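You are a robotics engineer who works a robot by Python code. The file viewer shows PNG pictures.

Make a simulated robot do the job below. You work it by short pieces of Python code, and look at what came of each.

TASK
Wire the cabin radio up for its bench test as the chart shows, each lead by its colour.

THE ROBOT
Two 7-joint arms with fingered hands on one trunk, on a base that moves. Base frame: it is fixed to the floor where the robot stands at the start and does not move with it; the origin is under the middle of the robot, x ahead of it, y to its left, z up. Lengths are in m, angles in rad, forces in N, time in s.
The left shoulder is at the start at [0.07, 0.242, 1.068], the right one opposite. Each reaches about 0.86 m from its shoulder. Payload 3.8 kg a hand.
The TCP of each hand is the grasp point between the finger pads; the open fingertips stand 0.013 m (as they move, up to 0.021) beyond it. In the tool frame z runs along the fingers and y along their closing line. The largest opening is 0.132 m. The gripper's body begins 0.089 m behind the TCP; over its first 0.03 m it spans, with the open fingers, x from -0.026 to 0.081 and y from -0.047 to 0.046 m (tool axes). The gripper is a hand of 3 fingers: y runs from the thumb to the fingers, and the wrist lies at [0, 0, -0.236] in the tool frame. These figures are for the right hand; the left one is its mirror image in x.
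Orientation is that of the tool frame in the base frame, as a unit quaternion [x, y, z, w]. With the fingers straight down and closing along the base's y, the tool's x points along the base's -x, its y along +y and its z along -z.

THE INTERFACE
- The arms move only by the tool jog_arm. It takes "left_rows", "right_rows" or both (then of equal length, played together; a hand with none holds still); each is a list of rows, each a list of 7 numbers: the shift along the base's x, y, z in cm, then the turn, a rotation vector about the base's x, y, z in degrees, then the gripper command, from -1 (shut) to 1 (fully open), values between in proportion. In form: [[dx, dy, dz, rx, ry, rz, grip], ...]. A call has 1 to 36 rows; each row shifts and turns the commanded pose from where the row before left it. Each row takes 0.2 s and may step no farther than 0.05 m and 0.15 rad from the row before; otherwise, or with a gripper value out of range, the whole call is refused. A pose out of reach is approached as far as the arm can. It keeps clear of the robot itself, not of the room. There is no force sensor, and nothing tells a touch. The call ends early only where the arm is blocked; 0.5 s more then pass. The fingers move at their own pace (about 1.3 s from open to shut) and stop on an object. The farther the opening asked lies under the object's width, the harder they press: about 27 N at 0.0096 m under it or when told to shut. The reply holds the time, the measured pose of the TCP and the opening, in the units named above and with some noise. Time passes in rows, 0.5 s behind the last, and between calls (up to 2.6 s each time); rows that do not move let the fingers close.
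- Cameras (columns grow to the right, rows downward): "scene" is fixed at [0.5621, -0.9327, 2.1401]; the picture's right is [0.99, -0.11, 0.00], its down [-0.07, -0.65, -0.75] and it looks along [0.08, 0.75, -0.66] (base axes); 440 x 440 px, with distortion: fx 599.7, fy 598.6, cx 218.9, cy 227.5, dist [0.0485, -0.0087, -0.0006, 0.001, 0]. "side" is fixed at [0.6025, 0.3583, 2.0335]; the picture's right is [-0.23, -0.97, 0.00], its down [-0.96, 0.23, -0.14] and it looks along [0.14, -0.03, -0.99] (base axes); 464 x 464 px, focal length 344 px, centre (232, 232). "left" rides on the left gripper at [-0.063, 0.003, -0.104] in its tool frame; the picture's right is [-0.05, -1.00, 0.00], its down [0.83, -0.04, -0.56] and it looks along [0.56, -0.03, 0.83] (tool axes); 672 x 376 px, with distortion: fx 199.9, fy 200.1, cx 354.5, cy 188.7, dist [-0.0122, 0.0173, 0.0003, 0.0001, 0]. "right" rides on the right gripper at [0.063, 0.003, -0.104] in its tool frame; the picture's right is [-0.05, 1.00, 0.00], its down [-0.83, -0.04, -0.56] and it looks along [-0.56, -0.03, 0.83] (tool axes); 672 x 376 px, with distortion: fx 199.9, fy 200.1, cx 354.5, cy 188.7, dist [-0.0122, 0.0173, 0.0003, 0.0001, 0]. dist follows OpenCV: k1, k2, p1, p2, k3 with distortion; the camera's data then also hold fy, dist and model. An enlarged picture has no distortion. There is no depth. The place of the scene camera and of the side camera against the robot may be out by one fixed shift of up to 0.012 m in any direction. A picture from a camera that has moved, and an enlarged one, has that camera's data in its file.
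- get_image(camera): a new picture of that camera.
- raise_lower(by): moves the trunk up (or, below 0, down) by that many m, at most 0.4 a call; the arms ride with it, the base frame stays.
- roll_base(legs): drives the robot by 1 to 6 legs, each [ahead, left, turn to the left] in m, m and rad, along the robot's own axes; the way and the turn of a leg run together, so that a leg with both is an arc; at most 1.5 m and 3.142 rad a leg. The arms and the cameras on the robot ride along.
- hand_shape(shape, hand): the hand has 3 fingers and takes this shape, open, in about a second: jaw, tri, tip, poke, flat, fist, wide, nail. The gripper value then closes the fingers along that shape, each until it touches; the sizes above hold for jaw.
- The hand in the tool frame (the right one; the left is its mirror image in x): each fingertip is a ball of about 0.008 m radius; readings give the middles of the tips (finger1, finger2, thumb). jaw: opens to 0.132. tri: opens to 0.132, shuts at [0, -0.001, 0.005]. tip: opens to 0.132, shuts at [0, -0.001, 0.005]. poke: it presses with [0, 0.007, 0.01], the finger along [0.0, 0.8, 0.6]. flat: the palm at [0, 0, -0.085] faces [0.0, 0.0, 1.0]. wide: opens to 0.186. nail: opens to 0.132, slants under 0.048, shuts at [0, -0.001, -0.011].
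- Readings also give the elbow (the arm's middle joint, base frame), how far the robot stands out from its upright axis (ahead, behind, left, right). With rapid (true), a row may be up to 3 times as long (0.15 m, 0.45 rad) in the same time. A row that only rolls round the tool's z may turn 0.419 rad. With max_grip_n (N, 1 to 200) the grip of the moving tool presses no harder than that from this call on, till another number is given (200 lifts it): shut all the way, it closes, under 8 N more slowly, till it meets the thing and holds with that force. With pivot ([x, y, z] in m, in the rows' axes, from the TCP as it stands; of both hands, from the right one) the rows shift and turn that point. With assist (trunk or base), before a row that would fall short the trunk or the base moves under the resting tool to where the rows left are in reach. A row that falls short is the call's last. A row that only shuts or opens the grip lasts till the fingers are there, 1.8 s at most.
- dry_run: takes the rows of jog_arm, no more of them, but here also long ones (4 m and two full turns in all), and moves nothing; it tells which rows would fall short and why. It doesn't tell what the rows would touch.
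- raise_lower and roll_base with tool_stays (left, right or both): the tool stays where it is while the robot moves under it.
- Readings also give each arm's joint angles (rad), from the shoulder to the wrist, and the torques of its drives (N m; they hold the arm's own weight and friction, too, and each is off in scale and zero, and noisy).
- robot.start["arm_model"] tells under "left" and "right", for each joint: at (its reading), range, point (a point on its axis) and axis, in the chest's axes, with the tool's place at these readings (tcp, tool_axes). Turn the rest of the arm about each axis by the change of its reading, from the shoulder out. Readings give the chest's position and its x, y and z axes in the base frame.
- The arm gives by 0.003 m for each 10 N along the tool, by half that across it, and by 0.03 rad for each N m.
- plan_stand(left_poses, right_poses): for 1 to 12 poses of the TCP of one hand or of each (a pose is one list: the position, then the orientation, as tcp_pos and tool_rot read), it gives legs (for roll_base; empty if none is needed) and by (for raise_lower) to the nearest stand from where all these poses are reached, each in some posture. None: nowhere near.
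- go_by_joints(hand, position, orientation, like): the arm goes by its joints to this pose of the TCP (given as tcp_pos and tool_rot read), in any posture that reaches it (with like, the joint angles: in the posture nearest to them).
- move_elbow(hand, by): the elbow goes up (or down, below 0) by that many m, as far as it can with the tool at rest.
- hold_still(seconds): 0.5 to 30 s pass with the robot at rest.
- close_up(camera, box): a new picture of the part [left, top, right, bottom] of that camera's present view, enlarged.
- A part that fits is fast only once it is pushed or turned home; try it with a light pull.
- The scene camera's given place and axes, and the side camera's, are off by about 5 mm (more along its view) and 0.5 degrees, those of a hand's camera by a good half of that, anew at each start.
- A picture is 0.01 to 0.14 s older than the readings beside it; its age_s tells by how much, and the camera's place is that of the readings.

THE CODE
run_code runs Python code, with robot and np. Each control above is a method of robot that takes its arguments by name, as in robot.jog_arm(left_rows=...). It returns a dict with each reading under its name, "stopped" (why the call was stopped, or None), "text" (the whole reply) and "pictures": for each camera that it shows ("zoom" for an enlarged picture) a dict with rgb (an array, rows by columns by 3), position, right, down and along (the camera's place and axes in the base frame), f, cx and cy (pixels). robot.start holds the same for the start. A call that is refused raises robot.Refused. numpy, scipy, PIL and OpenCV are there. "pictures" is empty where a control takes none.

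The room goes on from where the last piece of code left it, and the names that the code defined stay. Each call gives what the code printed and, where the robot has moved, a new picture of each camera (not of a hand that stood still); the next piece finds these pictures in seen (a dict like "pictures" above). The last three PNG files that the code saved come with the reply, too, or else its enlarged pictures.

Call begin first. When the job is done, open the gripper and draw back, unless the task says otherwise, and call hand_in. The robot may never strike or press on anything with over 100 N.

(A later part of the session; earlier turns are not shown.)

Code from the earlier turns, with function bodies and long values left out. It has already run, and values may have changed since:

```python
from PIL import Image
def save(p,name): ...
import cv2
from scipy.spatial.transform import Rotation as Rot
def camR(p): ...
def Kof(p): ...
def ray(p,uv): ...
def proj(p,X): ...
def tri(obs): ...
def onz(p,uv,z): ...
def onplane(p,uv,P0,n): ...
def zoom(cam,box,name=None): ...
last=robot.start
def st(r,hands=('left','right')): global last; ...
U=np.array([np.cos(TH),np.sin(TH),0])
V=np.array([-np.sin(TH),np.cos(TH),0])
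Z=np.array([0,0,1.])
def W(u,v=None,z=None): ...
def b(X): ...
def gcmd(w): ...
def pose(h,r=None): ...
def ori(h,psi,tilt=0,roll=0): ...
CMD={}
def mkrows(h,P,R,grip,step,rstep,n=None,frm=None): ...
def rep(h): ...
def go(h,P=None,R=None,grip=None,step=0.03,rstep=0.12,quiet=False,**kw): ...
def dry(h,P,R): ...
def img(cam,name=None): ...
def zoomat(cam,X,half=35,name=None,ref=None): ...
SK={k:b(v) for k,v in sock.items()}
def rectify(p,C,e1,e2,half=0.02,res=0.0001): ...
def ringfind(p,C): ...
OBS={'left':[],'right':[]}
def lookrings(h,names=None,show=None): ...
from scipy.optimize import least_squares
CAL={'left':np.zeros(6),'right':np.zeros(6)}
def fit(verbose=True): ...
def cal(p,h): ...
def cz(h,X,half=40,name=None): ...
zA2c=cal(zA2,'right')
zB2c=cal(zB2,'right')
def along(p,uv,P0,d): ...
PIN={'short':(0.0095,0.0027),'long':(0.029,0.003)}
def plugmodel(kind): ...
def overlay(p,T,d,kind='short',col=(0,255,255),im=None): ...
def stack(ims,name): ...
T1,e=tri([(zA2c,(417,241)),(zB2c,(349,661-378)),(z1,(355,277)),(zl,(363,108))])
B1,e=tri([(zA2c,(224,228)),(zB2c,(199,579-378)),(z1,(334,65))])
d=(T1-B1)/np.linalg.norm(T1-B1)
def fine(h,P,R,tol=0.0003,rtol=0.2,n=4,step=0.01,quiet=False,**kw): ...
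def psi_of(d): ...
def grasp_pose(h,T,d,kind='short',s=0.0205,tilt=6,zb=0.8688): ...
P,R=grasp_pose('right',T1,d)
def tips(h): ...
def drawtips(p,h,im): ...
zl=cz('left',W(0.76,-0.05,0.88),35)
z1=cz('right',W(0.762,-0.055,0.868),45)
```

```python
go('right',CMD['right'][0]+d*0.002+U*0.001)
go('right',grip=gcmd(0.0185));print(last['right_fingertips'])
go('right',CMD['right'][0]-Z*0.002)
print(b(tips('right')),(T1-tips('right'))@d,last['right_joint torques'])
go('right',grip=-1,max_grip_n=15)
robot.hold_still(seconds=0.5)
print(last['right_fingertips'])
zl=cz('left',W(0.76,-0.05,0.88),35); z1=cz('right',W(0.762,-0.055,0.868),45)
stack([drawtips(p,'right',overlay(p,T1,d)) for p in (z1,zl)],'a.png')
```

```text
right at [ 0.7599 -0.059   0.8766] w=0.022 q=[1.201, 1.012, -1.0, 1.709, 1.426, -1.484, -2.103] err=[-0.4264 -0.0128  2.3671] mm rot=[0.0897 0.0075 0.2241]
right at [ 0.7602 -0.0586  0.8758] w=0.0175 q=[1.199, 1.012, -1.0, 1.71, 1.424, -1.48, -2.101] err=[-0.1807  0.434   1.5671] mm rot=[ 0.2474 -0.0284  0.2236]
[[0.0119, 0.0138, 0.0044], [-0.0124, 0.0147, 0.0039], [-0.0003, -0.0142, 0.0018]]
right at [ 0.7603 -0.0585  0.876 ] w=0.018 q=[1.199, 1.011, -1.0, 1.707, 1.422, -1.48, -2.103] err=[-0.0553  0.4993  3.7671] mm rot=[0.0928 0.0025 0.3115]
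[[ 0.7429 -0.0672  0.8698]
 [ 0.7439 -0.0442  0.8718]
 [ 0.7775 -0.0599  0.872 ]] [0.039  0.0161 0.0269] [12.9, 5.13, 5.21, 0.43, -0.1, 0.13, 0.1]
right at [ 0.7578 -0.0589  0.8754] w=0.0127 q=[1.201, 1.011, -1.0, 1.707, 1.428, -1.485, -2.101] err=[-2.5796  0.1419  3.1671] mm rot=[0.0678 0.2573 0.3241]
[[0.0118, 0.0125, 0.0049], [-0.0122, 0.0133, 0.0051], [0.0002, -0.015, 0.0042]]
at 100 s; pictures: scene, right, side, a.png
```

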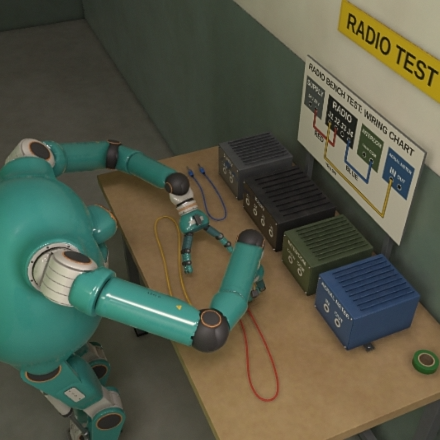

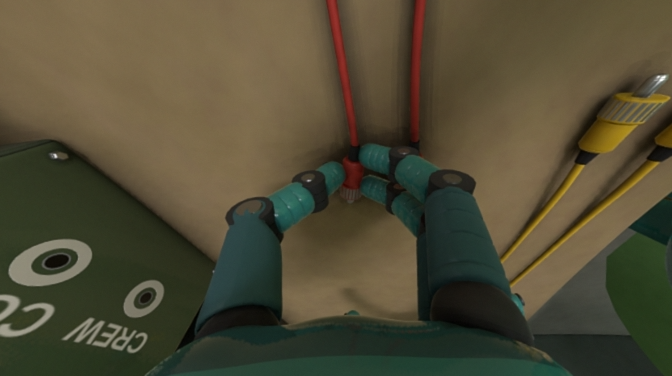

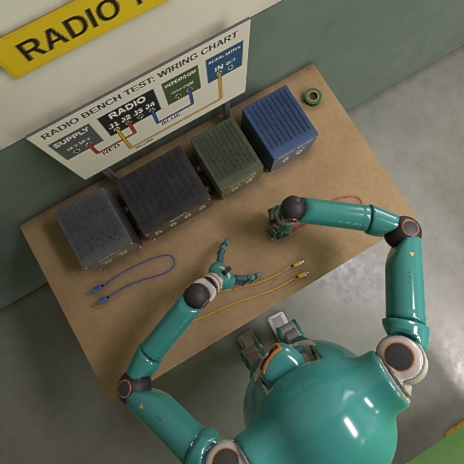

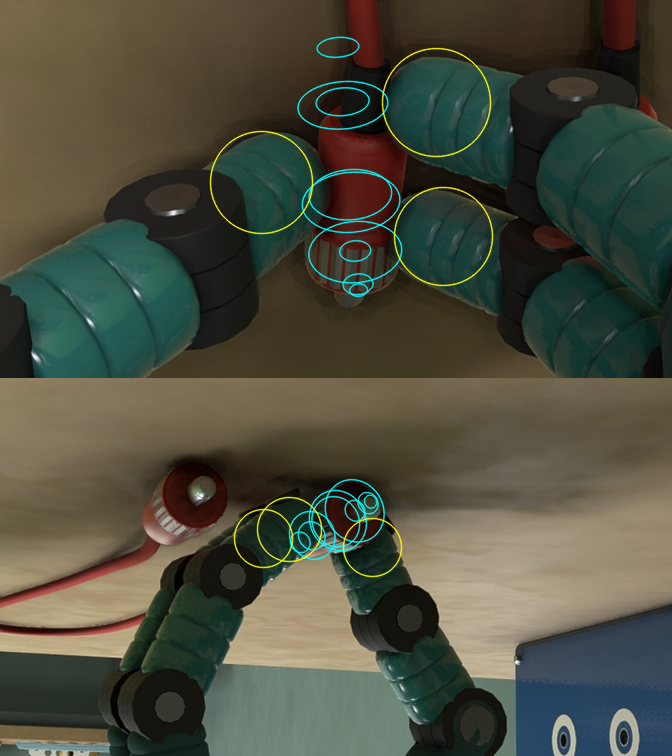

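```python
def hold(s=0.5): return st(robot.hold_still(seconds=s))
go('right',CMD['right'][0]+Z*0.05,step=0.008)
hold()
print(last['right_fingertips'])
P0=pose('right')[0]
zl=cz('left',P0+V*0.01,32); z1=cz('right',P0+V*0.005-Z*0.008,40)
stack([drawtips(p,'right',p['rgb'].copy()) for p in (z1,zl)],'a.png')
```

```text
right at [ 0.759  -0.0586  0.923 ] w=0.011 q=[1.262, 1.042, -0.956, 1.735, 1.491, -1.559, -2.084] err=[-1.3501  0.3833  0.7671] mm rot=[ 0.1537 -0.0944  0.3071]
[[0.0122, 0.0117, 0.0048], [-0.0116, 0.0128, 0.0041], [-0.0004, -0.014, 0.0028]]
at 102 s; pictures: scene, right, side, a.png
```

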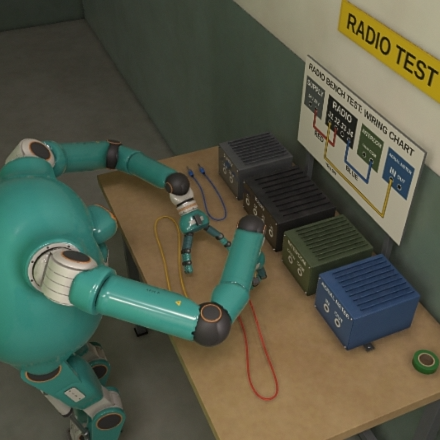

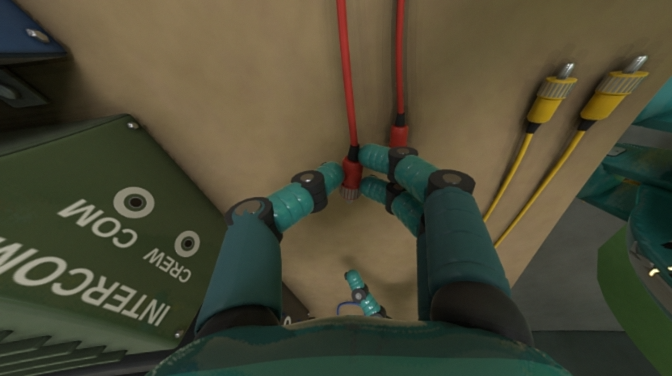

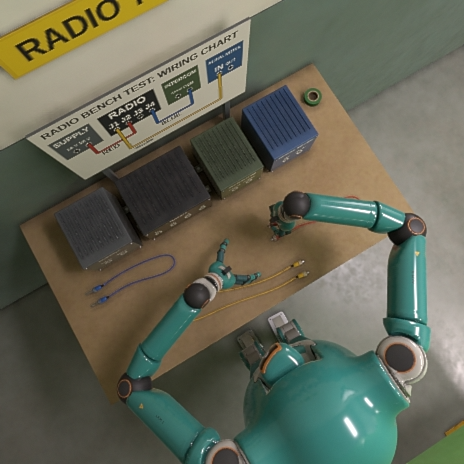

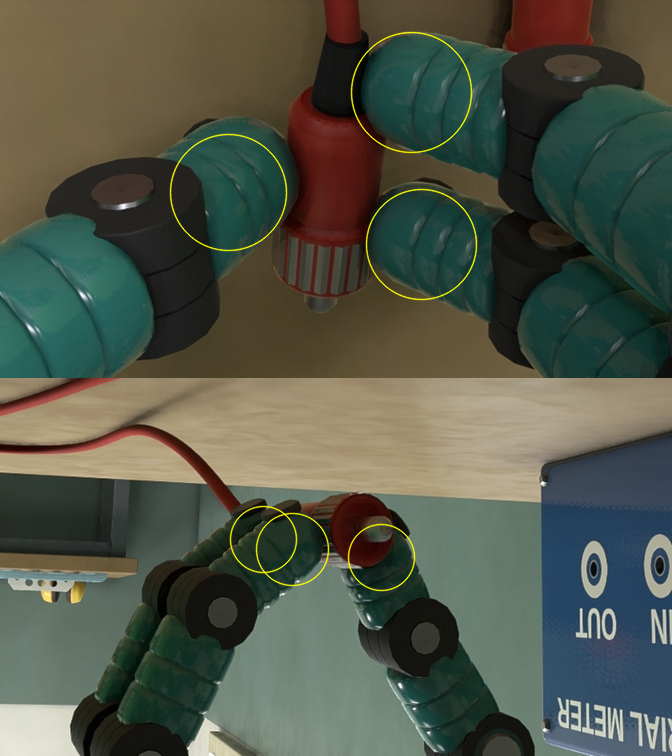

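```python
go('left',W(0.74,0.30,0.95),ori('left',-70,45),quiet=True)
go('left',W(0.815,0.40,0.91),ori('left',-75,45))
go('right',W(0.78,0.08,0.95),ori('right',45,6),step=0.015,rstep=0.06,quiet=True)
go('right',W(0.84,0.232,0.921),ori('right',9,6),step=0.015,rstep=0.06)
hold()
print(last['right_fingertips'])
P0=pose('right')[0]
zl=cz('left',P0+U*0.01,32); z1=cz('right',P0+U*0.015-Z*0.008,50)
stack([drawtips(p,'right',p['rgb'].copy()) for p in (z1,zl)],'a.png')
```

```text
left at [0.8142 0.3988 0.913 ] w=0.1316 q=[0.855, 1.143, -0.604, 1.459, 1.95, -1.143, -2.641] err=[-0.7882 -1.1796  3.    ] mm rot=[-0.2879 -0.0803  0.3692]
right at [0.8406 0.2308 0.9213] w=0.011 q=[1.665, 0.134, -1.068, 0.815, 1.225, -1.557, -0.759] err=[ 0.6107 -1.1941  0.3   ] mm rot=[-0.1631 -0.5682  0.1124]
[[0.0122, 0.0117, 0.0048], [-0.0116, 0.0128, 0.0041], [-0.0004, -0.014, 0.0028]]
at 111 s; pictures: scene, right, left, side, a.png
```

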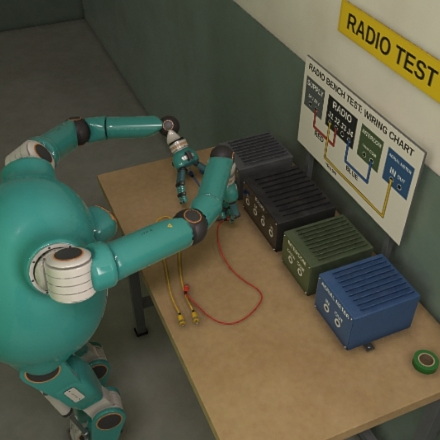

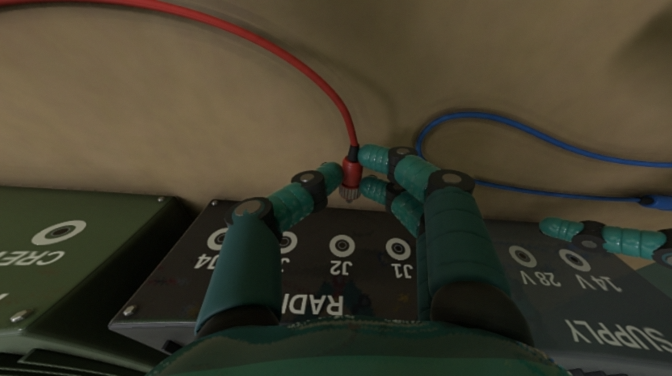

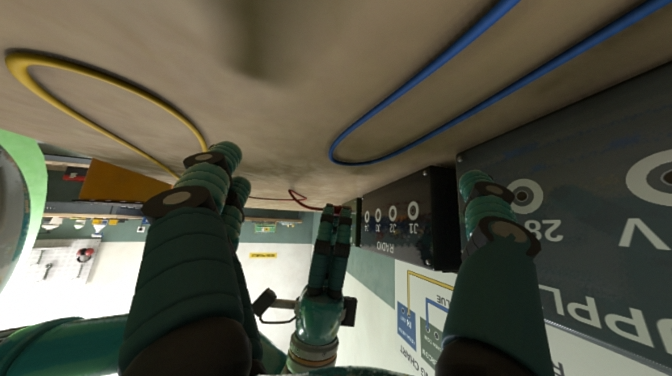

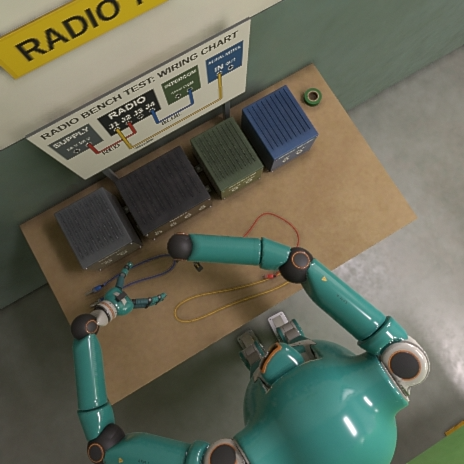

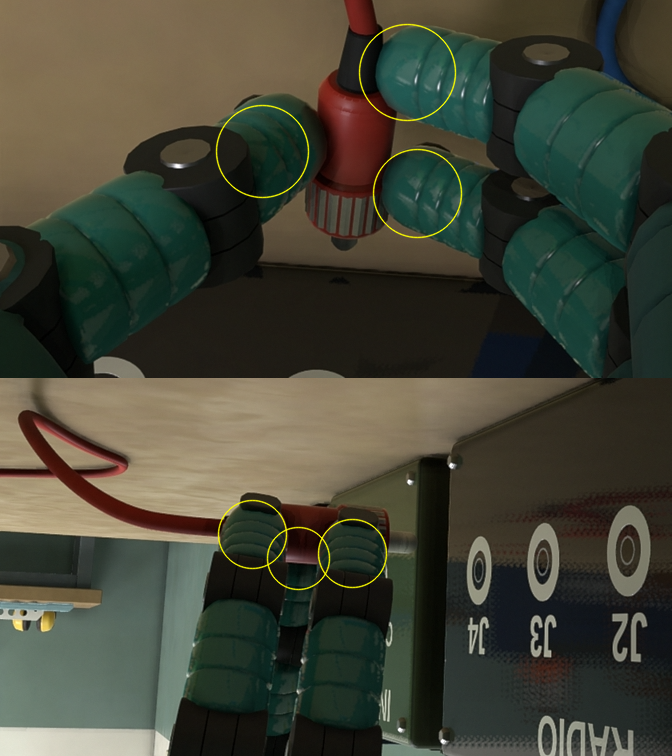

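```python
def big(im,c,half=90,k=4):
    x0,y0=int(c[0]-half),int(c[1]-half)
    M=np.array([[k,0,-k*x0],[0,k,-k*y0]],float)
    o=cv2.warpAffine(im,M,(2*half*k,2*half*k),flags=cv2.INTER_CUBIC)
    return o,(x0,y0,k)
def edgesamples(p,T,d,kind):
    L,r=PIN[kind];o=np.array(p['position']);out=[]
    w=(o-T)-((o-T)@d)*d;D=np.linalg.norm(w);w/=D;n=np.cross(d,w)
    for s0,s1,r0,r1 in [(0.002,L-0.001,r,r),(L+0.001,L+0.010,0.0081,0.0081),(L+0.013,L+0.027,0.0068,0.0068),(L+0.031,L+0.038,0.0040,0.0030)]:
        for t in np.linspace(0,1,max(4,int((s1-s0)/0.001))):
            s=s0+t*(s1-s0);rr=r0+t*(r1-r0)
            for sg in (1,-1):
                nn=w*rr/D+sg*n*np.sqrt(1-(rr/D)**2);out.append((T-d*s+nn*rr,nn))
    front=(o-(T-d*L))@d>0
    for a in np.linspace(-1.4,1.4,16):
        nn=np.cos(a)*w+np.sin(a)*n
        out.append((T-d*L+nn*0.0080,d))
    return out
def inhand(h,T,d,tp=None):
    p,R=tp or pose(h);return R.T@(T-p),R.T@d
def fromhand(h,t,dd,tp=None):
    p,R=tp or pose(h);return p+R@t,R@dd
def fitplug(obs,T0,d0,kind='short'):
    # obs: (pic,uv,type,s,r)
    L=PIN[kind][0];e1=np.cross(d0,Z);e1/=np.linalg.norm(e1);e2=np.cross(e1,d0)
    def un(x):
        d=d0+x[3]*e1+x[4]*e2;return T0+x[:3],d/np.linalg.norm(d)
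    rays=[ray(o[0],o[1]) for o in obs]
    def res(x):
        T,d=un(x);out=[]
        for (p,uv,ty,s,r),(o,v) in zip(obs,rays):
            C=T-d*s
            if ty=='pt': out+=list(np.cross(C-o,v))
            elif ty=='sil':
                n=np.cross(v,d);n/=np.linalg.norm(n);out.append(abs((C-o)@n)-r)
            elif ty=='rim':
                a=np.linspace(0,2*np.pi,720);f1=np.cross(d,Z);f1/=np.linalg.norm(f1);f2=np.cross(f1,d)
                Xs=C+r*(np.outer(np.cos(a),f1)+np.outer(np.sin(a),f2));out.append(np.linalg.norm(np.cross(Xs-o,v),axis=1).min())
        return np.array(out+list(x[:3]*0.01)+list(x[3:]*0.0003))*1000
    s=least_squares(res,np.zeros(5),diff_step=None,x_scale=[1e-3]*3+[0.03]*2);T,d=un(s.x)
    print('tip',b(T),'psi %.1f pitch %.1f'%(psi_of(d),np.degrees(np.arcsin(d[2]))),'res',np.round(s.fun[:-5],1))
    return T,d
z1=cz('right',P0+U*0.005-Z*0.008,32); zl=cz('left',P0+U*0.01,32)
stack([z1['rgb'],zl['rgb']],'a.png')
```

```text
at 111 s; pictures: a.png
```

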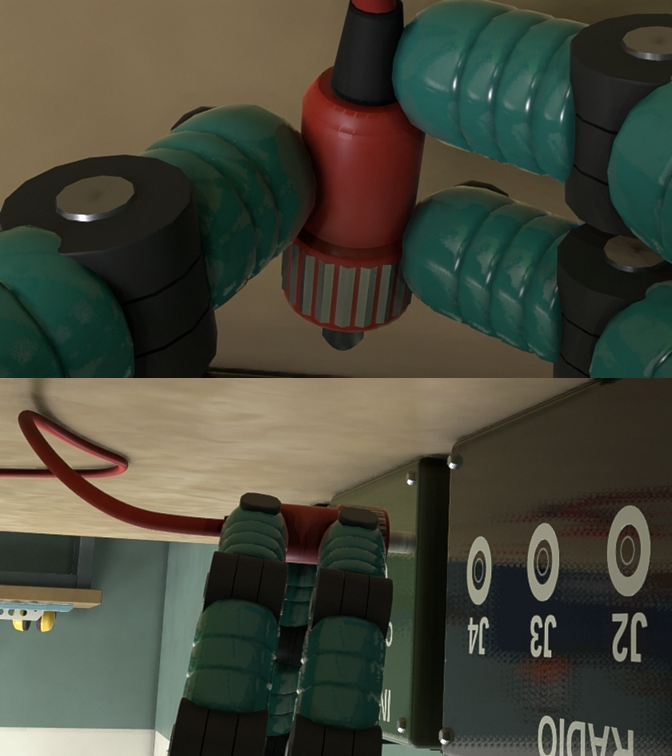

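```python
L=0.0095
def S_(p,pts,r): return [(p,uv,'sil',0,r) for uv in pts]
def Rim(p,pts,s,r): return [(p,uv,'rim',s,r) for uv in pts]
obs=S_(z1,[(322,336),(364,338)],0.0027)+Rim(z1,[(345,331),(300,313),(392,316)],L,0.0080)+S_(z1,[(282,270)],0.0081)+S_(z1,[(302,118),(423,140),(416,195)],0.0068)
obs+=[(zl,(417,167),'pt',0,0)]+S_(zl,[(400,156),(400,176)],0.0027)+S_(zl,[(300,126),(300,183)],0.0068)+S_(zl,[(385,130)],0.0081)
T,d=fitplug(obs,P0+U*0.032-Z*0.007,U)
def showfit(views,T,d,kind='short',name='a.png',half=110,k=3):
    ims=[]
    for p in views:
        c=proj(p,T-d*(0.012+PIN[kind][0]*0.8)); dist=(T-p['position'])@p['along']
        hf=int(max(60,min(189,(0.024+PIN[kind][0]*0.6)*p['f']/dist)));kk=330/hf
        x0,y0=c[0]-hf,c[1]-hf
        M=np.array([[kk,0,-kk*x0],[0,kk,-kk*y0]])
        q=dict(p);q['rgb']=cv2.warpAffine(p['rgb'],M,(660,660),flags=cv2.INTER_CUBIC);q['f']=p['f']*kk;q['cx']=(p['cx']-x0)*kk;q['cy']=(p['cy']-y0)*kk;q.pop('fy',None)
        ims.append(overlay(q,T,d,kind))
    Image.fromarray(np.concatenate(ims,1)).save(name)
showfit([z1,zl],T,d)
IH=inhand('right',T,d);print(IH)
```

```text
tip [0.8692 0.2338 0.9148] psi 0.9 pitch 2.9 res [-0.   0.   0.   0.3  0.7  0.1  0.   0.1  0.1  0.  -0.1  0.6 -0.4 -0.  -0.1  0.2  0.1]
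(array([-0.028 , -0.002 ,  0.0098]), array([-0.9874, -0.1449,  0.063 ]))
at 111 s; pictures: a.png
```

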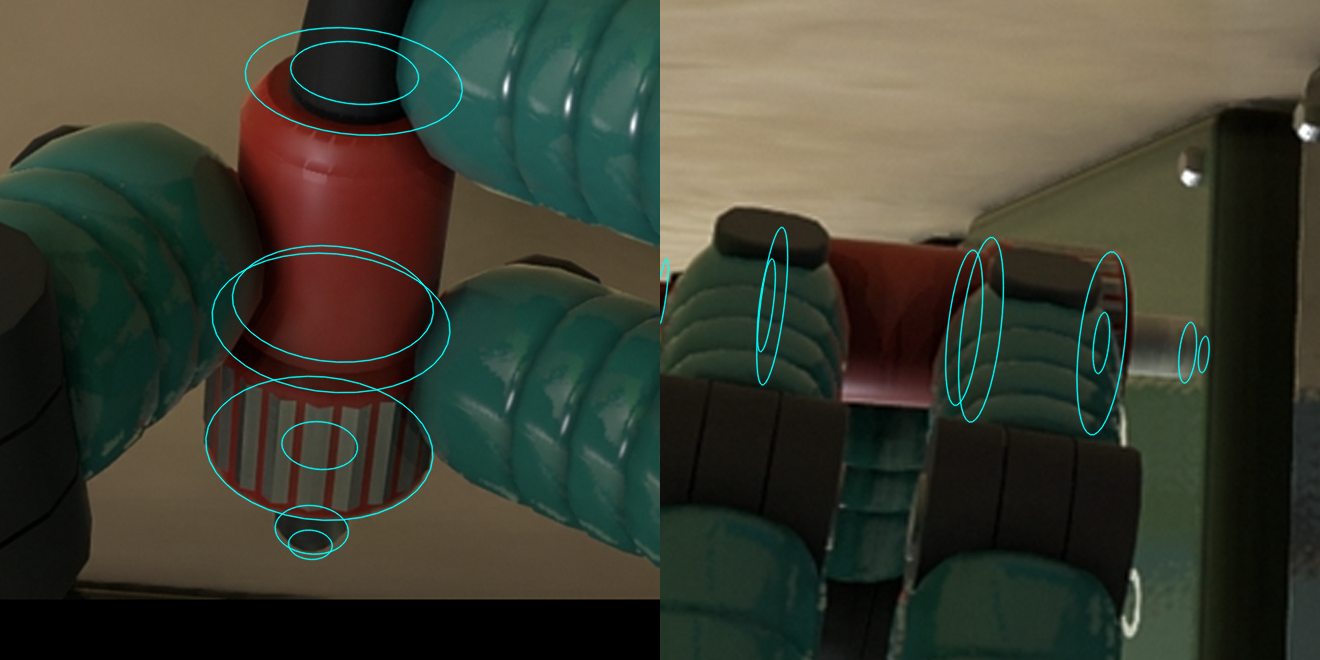

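```python
r=st(robot.roll_base(legs=[[0.0,0.16,0]],tool_stays='both'));CMD.clear();print(r['robot x, y, heading'],r['stopped']);rep('left');rep('right')
N=np.cos(np.radians(-0.35))*U+np.sin(np.radians(-0.35))*V
def rot_between(a,c):
    ax=np.cross(a,c);s=np.linalg.norm(ax)
    return Rot.from_rotvec(ax/s*np.arctan2(s,a@c)).as_matrix() if s>1e-9 else np.eye(3)
def aim(h,IH,tip,dirn=None,R0=None):
    dirn=N if dirn is None else dirn
    R0=pose(h)[1] if R0 is None else R0
    R=rot_between(R0@IH[1],dirn)@R0
    return tip-R@IH[0],R
d2=d.copy();d2[2]=np.sin(np.radians(2));d2/=np.linalg.norm(d2);IH=inhand('right',T,d2,z1['tp'])
P,R=aim('right',IH,W(SK['J2'])-N*0.006)
fine('right',P,R)
def look2(h,o,X,half1=32,half2=32):
    a=cz(h,X,half1);c=cz(o,X,half2);return a,c
def ringov(p,k,im):
    a=np.linspace(0,2*np.pi,60);C=W(SK[k])
    for r in (0.0119,0.0033):
        uv=proj(p,C+r*(np.outer(np.cos(a),V)+np.outer(np.sin(a),Z)))
        cv2.polylines(im,[np.round(uv*16).astype(np.int32)],True,(255,0,255),1,cv2.LINE_AA,4)
    return im
def check(h,k,IH,kind='short',other=True,name='a.png'):
    o='left' if h=='right' else 'right'
    T,d=fromhand(h,*IH);X=W(SK[k])-N*0.010
    vs=[cz(h,X,32 if kind=='short' else 40)]+([cz(o,X,32)] if other else [])
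    stack([np.concatenate([p['rgb'],ringov(p,k,overlay(p,T,d,kind))],1) for p in vs],name)
    print('tip-socket mm',b(T-W(SK[k]))*1000,'psi %.1f pitch %.1f'%(psi_of(d),np.degrees(np.arcsin(d[2]))))
    return vs
vs=check('right','J2',IH)
```

```text
[0.1684, 0.379, 0.305] None
left at [0.814  0.4022 0.91  ] w=0.1316 q=[1.028, 0.944, -0.801, 1.628, 1.667, -0.97, -2.217]
right at [0.8412 0.2322 0.9219] w=0.011 q=[1.471, 0.592, -1.033, 1.318, 1.274, -1.607, -0.764]
right fine 3 [0.8937 0.2274 0.9198] res mm [-0.2932 -1.2988  0.3116] deg [-0.0449  0.056   0.1002] lead [ 1.7099 -0.713   0.7419]
tip-socket mm [-6.3041 -1.2178  0.2819] psi -0.2 pitch -0.1
at 118 s; pictures: scene, right, side, a.png
```

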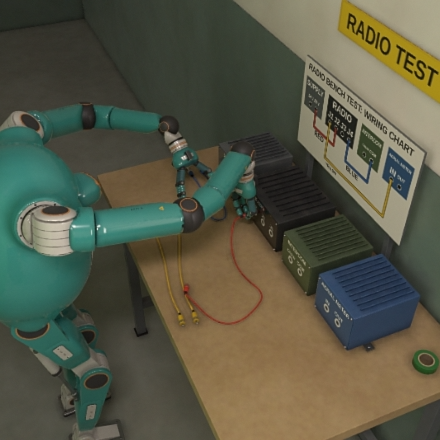

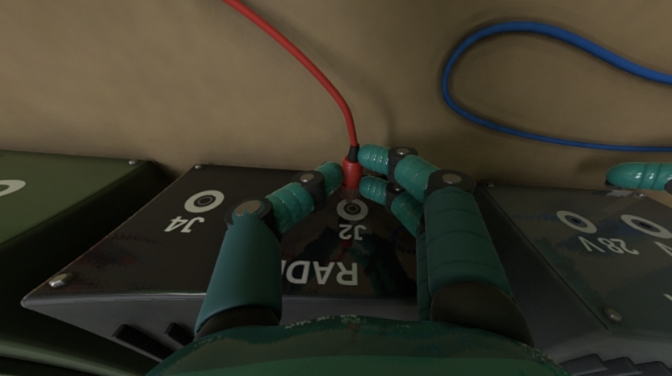

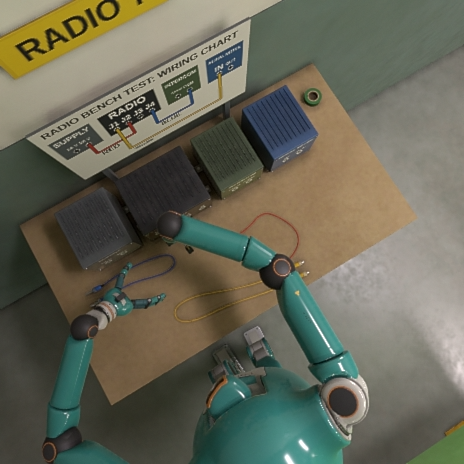

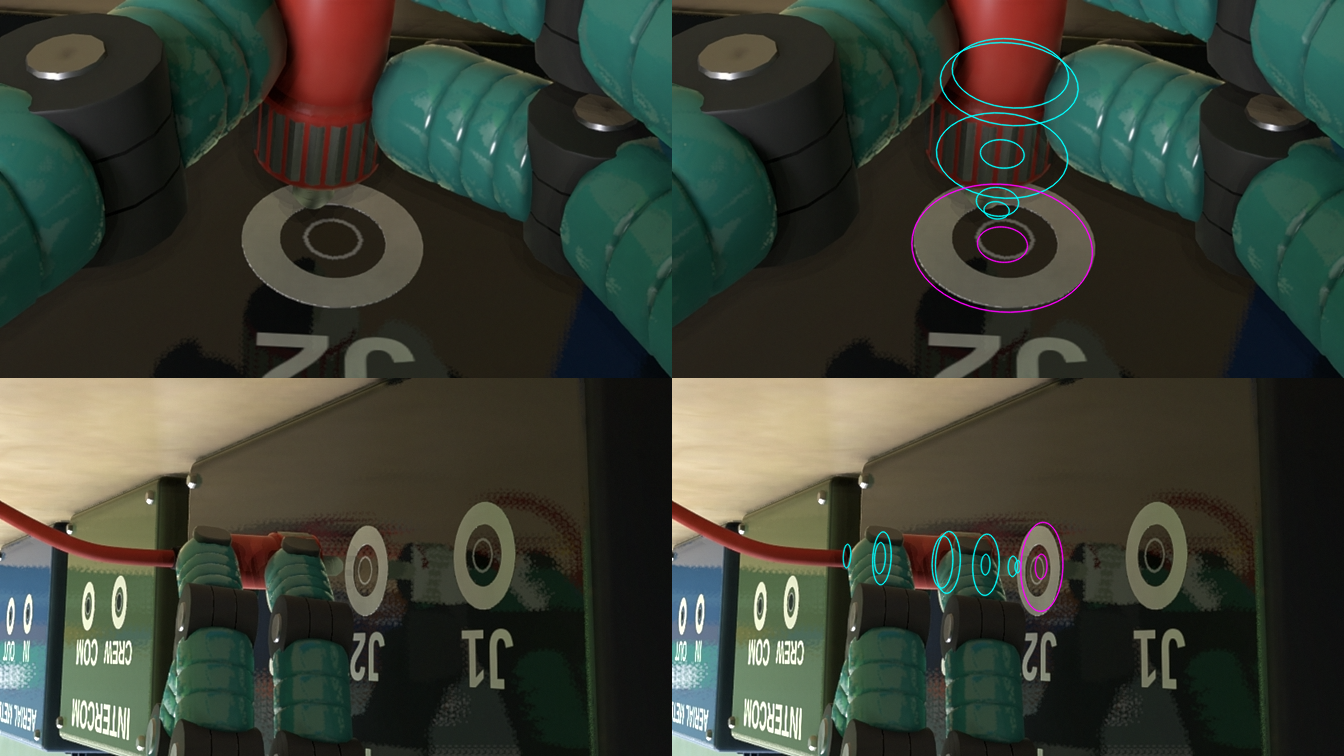

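```python
MNT={}
for h in ('left','right'):
    ts=[o['tp'][1].T@(o['pos']-o['tp'][0]) for o in OBS[h]];Rs=Rot.from_matrix(np.array([o['R']@o['tp'][1] for o in OBS[h]]))
    MNT[h]=(np.median(ts,0),Rs.mean().as_matrix());print(h,MNT[h][0],np.std(ts,0),np.degrees(np.std((Rs*Rs.mean().inv()).as_rotvec(),0)))
def toolfrompic(p,h):
    R=camR(p);pos=np.array(p['position'])
    if p.get('cal'):
        R=Rot.from_rotvec(-CAL[h][3:]).as_matrix()@R;pos=pos-R.T@CAL[h][:3]
    Rt=Rot.from_matrix(R.T@MNT[h][1]).as_matrix()
    return pos-Rt@MNT[h][0],Rt
print(b(toolfrompic(vs[0],'right')[0]),b(pose('right')[0]))
print(b(toolfrompic(z1,'right')[0]),b(z1['tp'][0]))
for i in range(4):
    hold();p=img('right');print(b(pose('right')[0]),b(toolfrompic(p,'right')[0]),last['right_tool_rot'],last['t'])
vs=check('right','J2',IH)
```

```text
left [-0.0631  0.0023 -0.1046] [0.001  0.001  0.0006] [0.0727 0.0672 0.0849]
right [ 0.0633  0.0038 -0.1047] [0.0006 0.0009 0.0009] [0.0729 0.0628 0.0837]
[0.8948 0.2279 0.9187] [0.8937 0.2274 0.9198]
[0.8408 0.233  0.9216] [0.8403 0.2311 0.9213]
[0.8937 0.2276 0.9199] [0.8947 0.2282 0.9188] [-0.221, 0.974, 0.012, 0.038] 118.9
[0.8937 0.2277 0.9199] [0.8948 0.2283 0.9188] [-0.221, 0.974, 0.012, 0.038] 119.4
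[0.8936 0.2277 0.9199] [0.8947 0.2283 0.9188] [-0.221, 0.974, 0.012, 0.038] 119.9
[0.8937 0.2277 0.9199] [0.8947 0.2283 0.9188] [-0.221, 0.974, 0.012, 0.038] 120.5
tip-socket mm [-6.3093 -0.9016  0.3819] psi -0.2 pitch -0.1
at 120 s; pictures: scene, side, a.png
```

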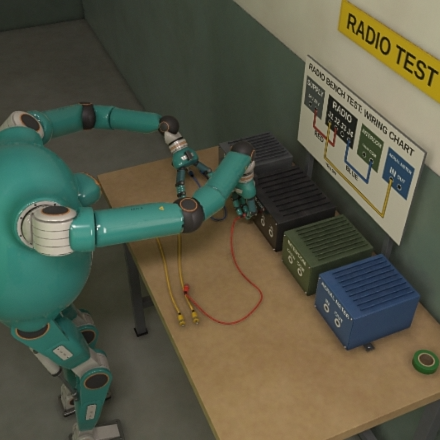

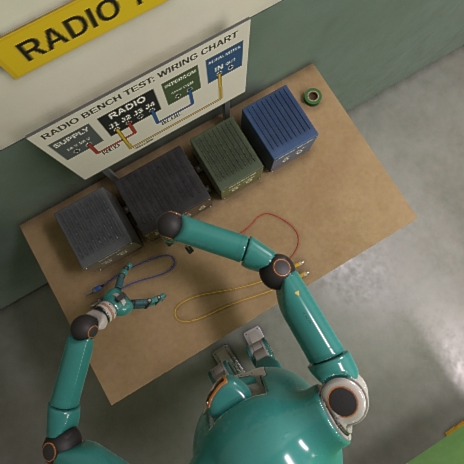

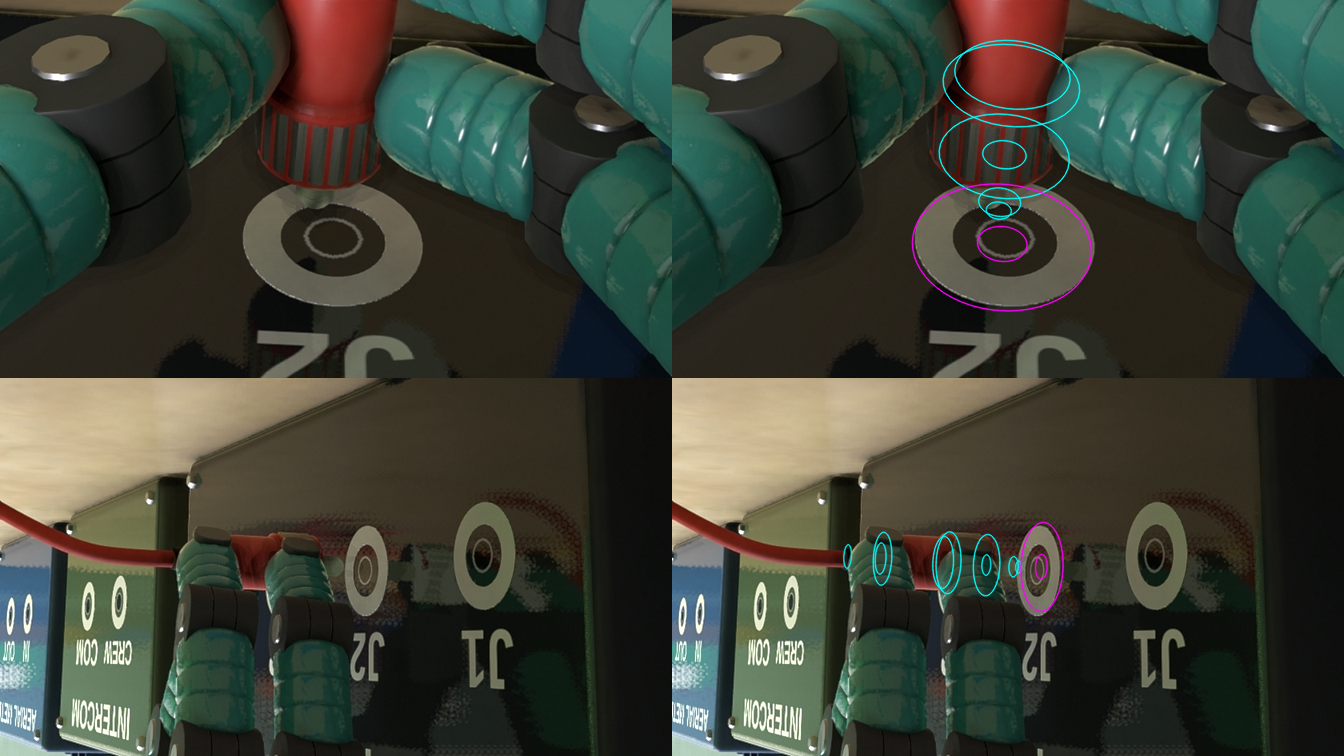

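```python
IH=inhand('right',T,d2,toolfrompic(z1,'right'));print(IH)
def check(h,k,IH,kind='short',other=True,name='a.png',verbose=True):
    o='left' if h=='right' else 'right'
    X=W(SK[k])-N*0.010
    p=cz(h,X,32 if kind=='short' else 42)
    T,d=fromhand(h,*IH,toolfrompic(p,h))
    C,sc,_=ringfind(p,W(SK[k]))
    if C is None or sc<0.5 or np.linalg.norm(C-W(SK[k]))>0.004: print('ring not found',sc);C=W(SK[k])
    vs=[p]+([cz(o,X,32)] if other else [])
    if name: stack([np.concatenate([p['rgb'],ringov(p,k,overlay(p,T,d,kind))],1) for p in vs],name)
    e=b(T-C)
    print('tip-ring mm',np.round(e*1000,1),'ring off',np.round(b(C-W(SK[k]))*1000,1),'sc %.2f psi %.1f pitch %.1f'%(sc,psi_of(d),np.degrees(np.arcsin(d[2]))),'w',last[h+'_width'],'lead',np.round(b(CMD[h][0]-toolfrompic(p,h)[0])*1000,1))
    return e,vs
def nudge(h,du=0,dv=0,dz=0,step=0.003,**kw): return go(h,CMD[h][0]+N*du+np.cross(Z,N)*dv+Z*dz,step=step,quiet=True,**kw)
def centre(h,k,IH,gap,kind='short',n=5,tol=0.0003):
    for i in range(n):
        e,_=check(h,k,IH,kind,other=False,name=None)
        if max(abs(e[1]),abs(e[2]))<tol and abs(e[0]+gap)<0.001: break
        nudge(h,-gap-e[0],-e[1],-e[2])
centre('right','J2',IH,0.003)
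e,vs=check('right','J2',IH)
```

```text
(array([-0.0272, -0.0037,  0.0101]), array([-0.9863, -0.1436,  0.0809]))
tip-ring mm [-6.  -2.6 -0.3] ring off [ 0.   0.3 -0.6] sc 0.86 psi -0.3 pitch -0.0 w 0.011 lead [ 0.8 -1.6  1.7]
tip-ring mm [-3.1  0.   0.5] ring off [ 0.  -0.1  0.9] sc 0.74 psi -0.2 pitch -0.0 w 0.011 lead [ 0.9 -1.2 -0.4]
tip-ring mm [-2.7  0.  -0.7] ring off [-0.   0.4  0.3] sc 0.77 psi -0.2 pitch -0.0 w 0.011 lead [ 0.7 -1.7  1. ]
tip-ring mm [-4.1 -0.9  0.9] ring off [ 0.   0.3 -1.2] sc 0.74 psi -0.3 pitch -0.1 w 0.011 lead [ 1.7 -0.8  1.6]
tip-ring mm [-2.8  0.7  0.3] ring off [ 0.   0.4 -1.6] sc 0.72 psi -0.2 pitch -0.1 w 0.011 lead [ 1.5 -1.5  1.6]
tip-ring mm [-2.5 -0.1 -1.7] ring off [ 0.  -0.4 -0.1] sc 0.77 psi -0.2 pitch -0.1 w 0.011 lead [ 1.  -0.5  1.9]
at 123 s; pictures: scene, right, side, a.png
```

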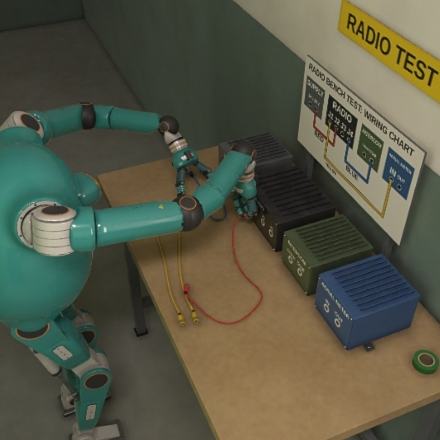

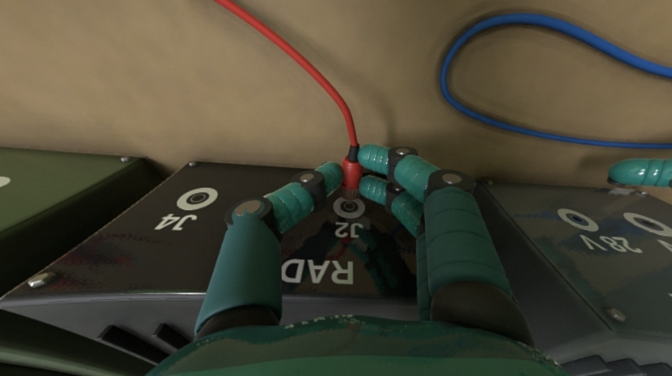

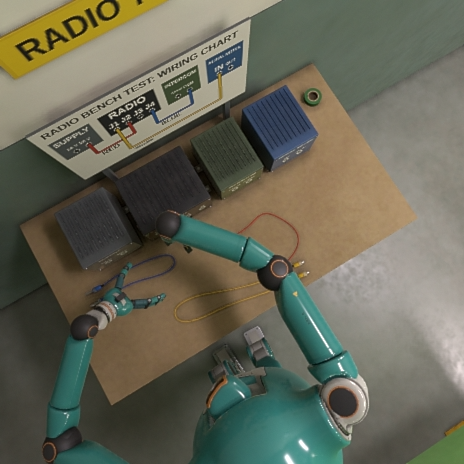

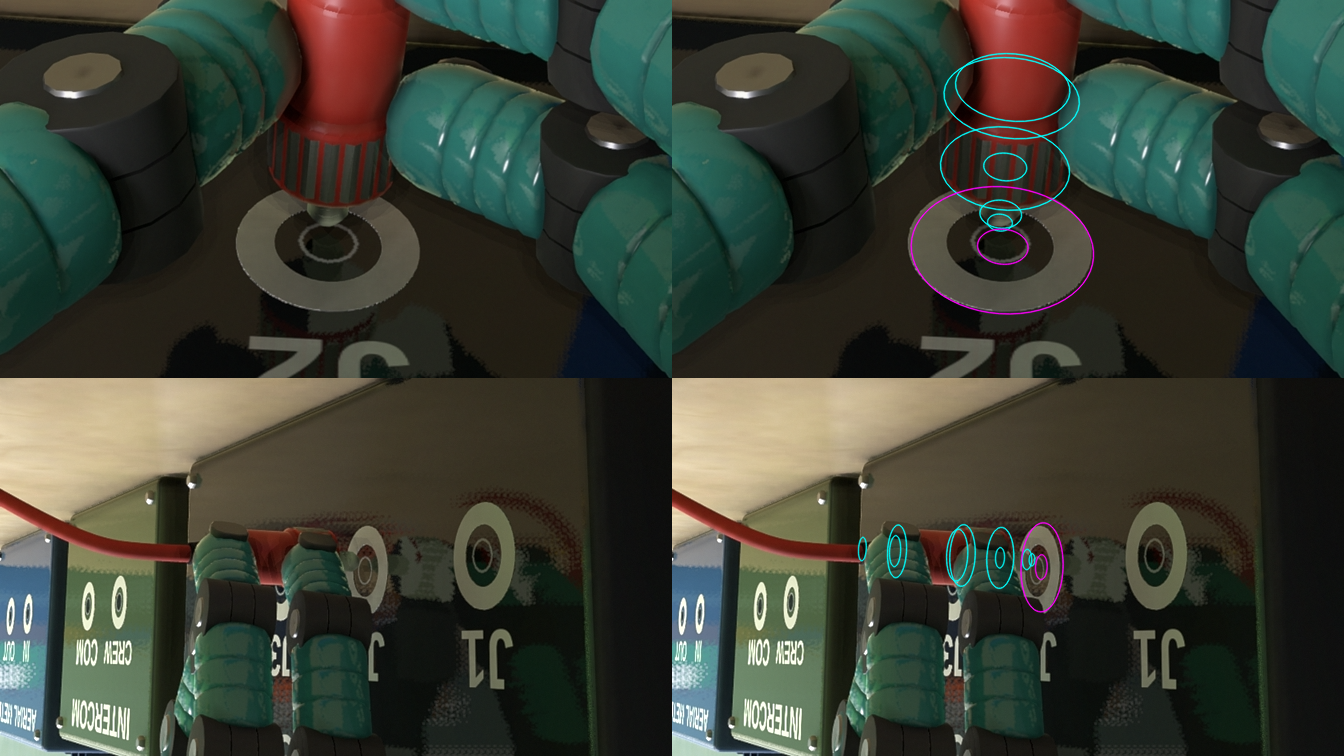

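```python
nudge('right',0,0,0.0015)
e,vs0=check('right','J2',IH,name='a.png');print(last['right_joint torques'])
nudge('right',0.006,step=0.002)
e,vs=check('right','J2',IH,name='b.png');print(last['right_joint torques'])
```

```text
tip-ring mm [-2.2 -0.2  0.1] ring off [ 0.  -0.3  0.5] sc 0.74 psi -0.2 pitch -0.0 w 0.011 lead [ 0.7 -0.6  0.9]
[19.79, 4.92, 5.66, 1.66, 0.01, 0.01, 0.03]
tip-ring mm [1.4 0.6 1.3] ring off [-0.  -0.4 -1.9] sc 0.58 psi -0.2 pitch -0.1 w 0.0109 lead [ 3.2 -1.3  2.1]
[20.46, 4.92, 5.09, 1.2, -0.53, 0.99, 0.02]
at 125 s; pictures: scene, right, side, a.png, b.png
```

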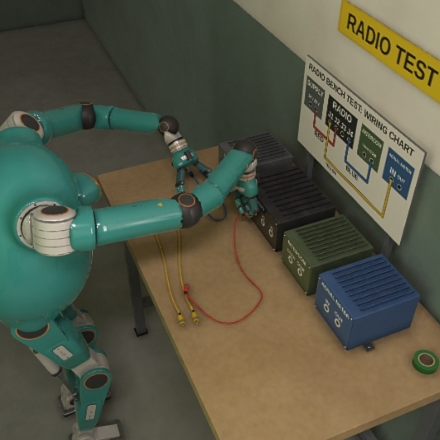

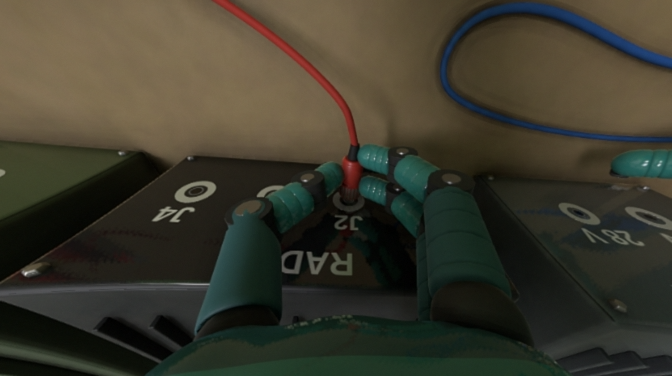

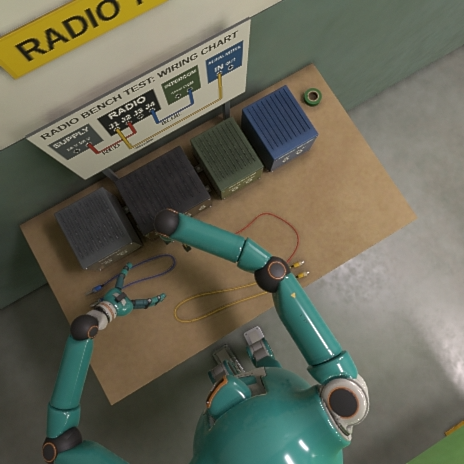

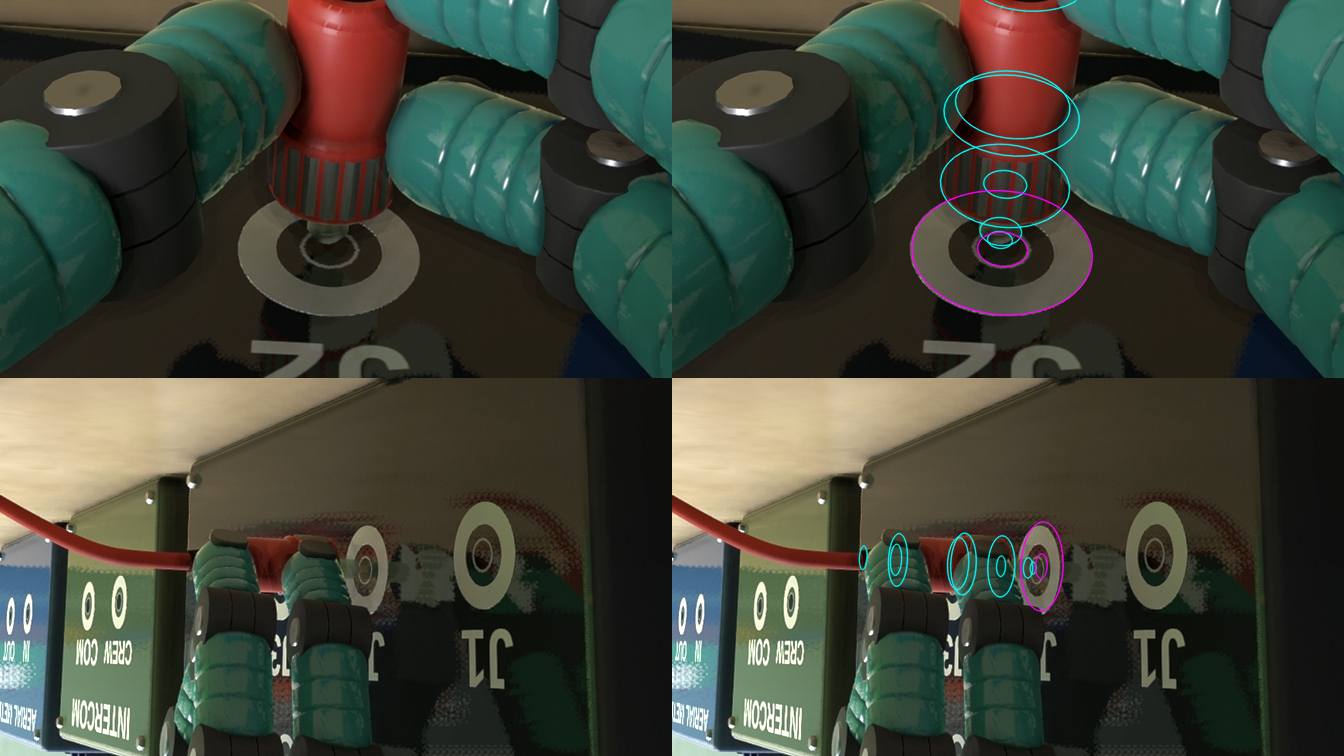

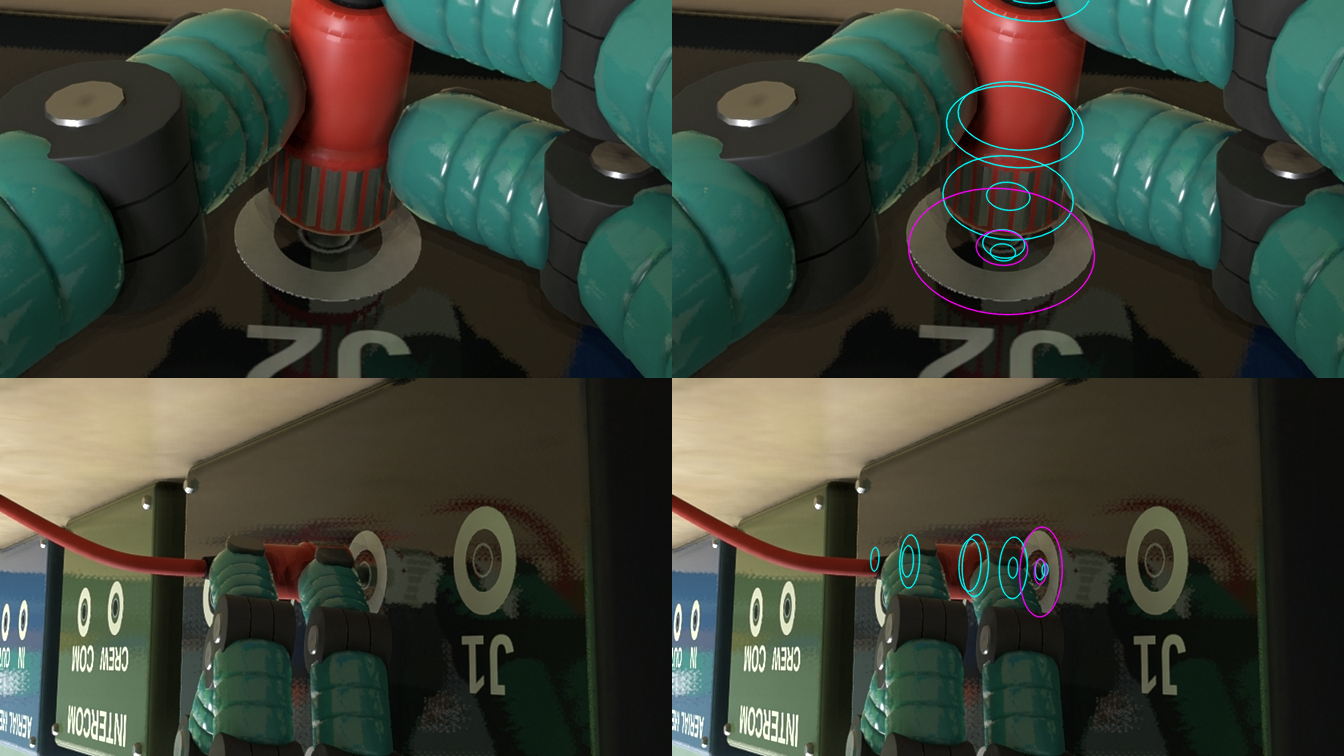

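```python
AM=robot.start['arm_model']
def fk(h,r=None):
    r=r or last;m=AM[h];q=np.array(r[h+'_joint angles']);Rr=np.eye(3);t=np.zeros(3);pts=[];axs=[]
    for i in range(7):
        a=Rr@np.array(m['axis'][i]);p=Rr@np.array(m['point'][i])+t;pts.append(p);axs.append(a)
        Q=Rot.from_rotvec(a/np.linalg.norm(a)*(q[i]-m['at'][i])).as_matrix();Rr=Q@Rr;t=Q@(t-p)+p
    tcp=Rr@np.array(m['tcp'])+t;C=np.array(r['chest axes']).T;c=np.array(r['chest position'])
    return c+C@tcp,[c+C@p for p in pts],[C@a for a in axs]
TQ0={}
def tare(h): TQ0[h]=np.array(last[h+'_joint torques'])
def force(h):
    tcp,pts,axs=fk(h);J=np.array([np.cross(a,tcp-p) for p,a in zip(pts,axs)])
    dt=np.array(last[h+'_joint torques'])-TQ0[h];w=1/np.array([0.6,0.6,0.4,0.4,0.06,0.06,0.2])
    F=np.linalg.lstsq(J*w[:,None],dt*w,rcond=None)[0]
    return np.round(b(F),1)
print(b(fk('right')[0]),b(pose('right')[0]))
TQ0['right']=np.array([19.79, 4.92, 5.66, 1.66, 0.01, 0.01, 0.03]);print(force('right'))
for i in range(2):
    nudge('right',0.002,step=0.001)
    e,vs=check('right','J2',IH,name='ab'[i]+'.png');print(force('right'))
```

```text
[0.9039 0.2305 0.9196] [0.9017 0.2313 0.92  ]
[ 4.8  0.9 -1.8]
tip-ring mm [3.3 0.5 0.6] ring off [-0.   0.2  0.7] sc 0.56 psi -0.5 pitch -0.5 w 0.0106 lead [ 3.2 -1.9  0.1]
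[ 5.9  0.7 -1.2]
tip-ring mm [ 4.9  0.6 -0.6] ring off [-0.   0.6  0.9] sc 0.56 psi -0.4 pitch -0.6 w 0.0106 lead [ 3.6 -2.5  0.9]
[ 9.3  1.  -2.5]
at 126 s; pictures: scene, side, a.png, b.png
```

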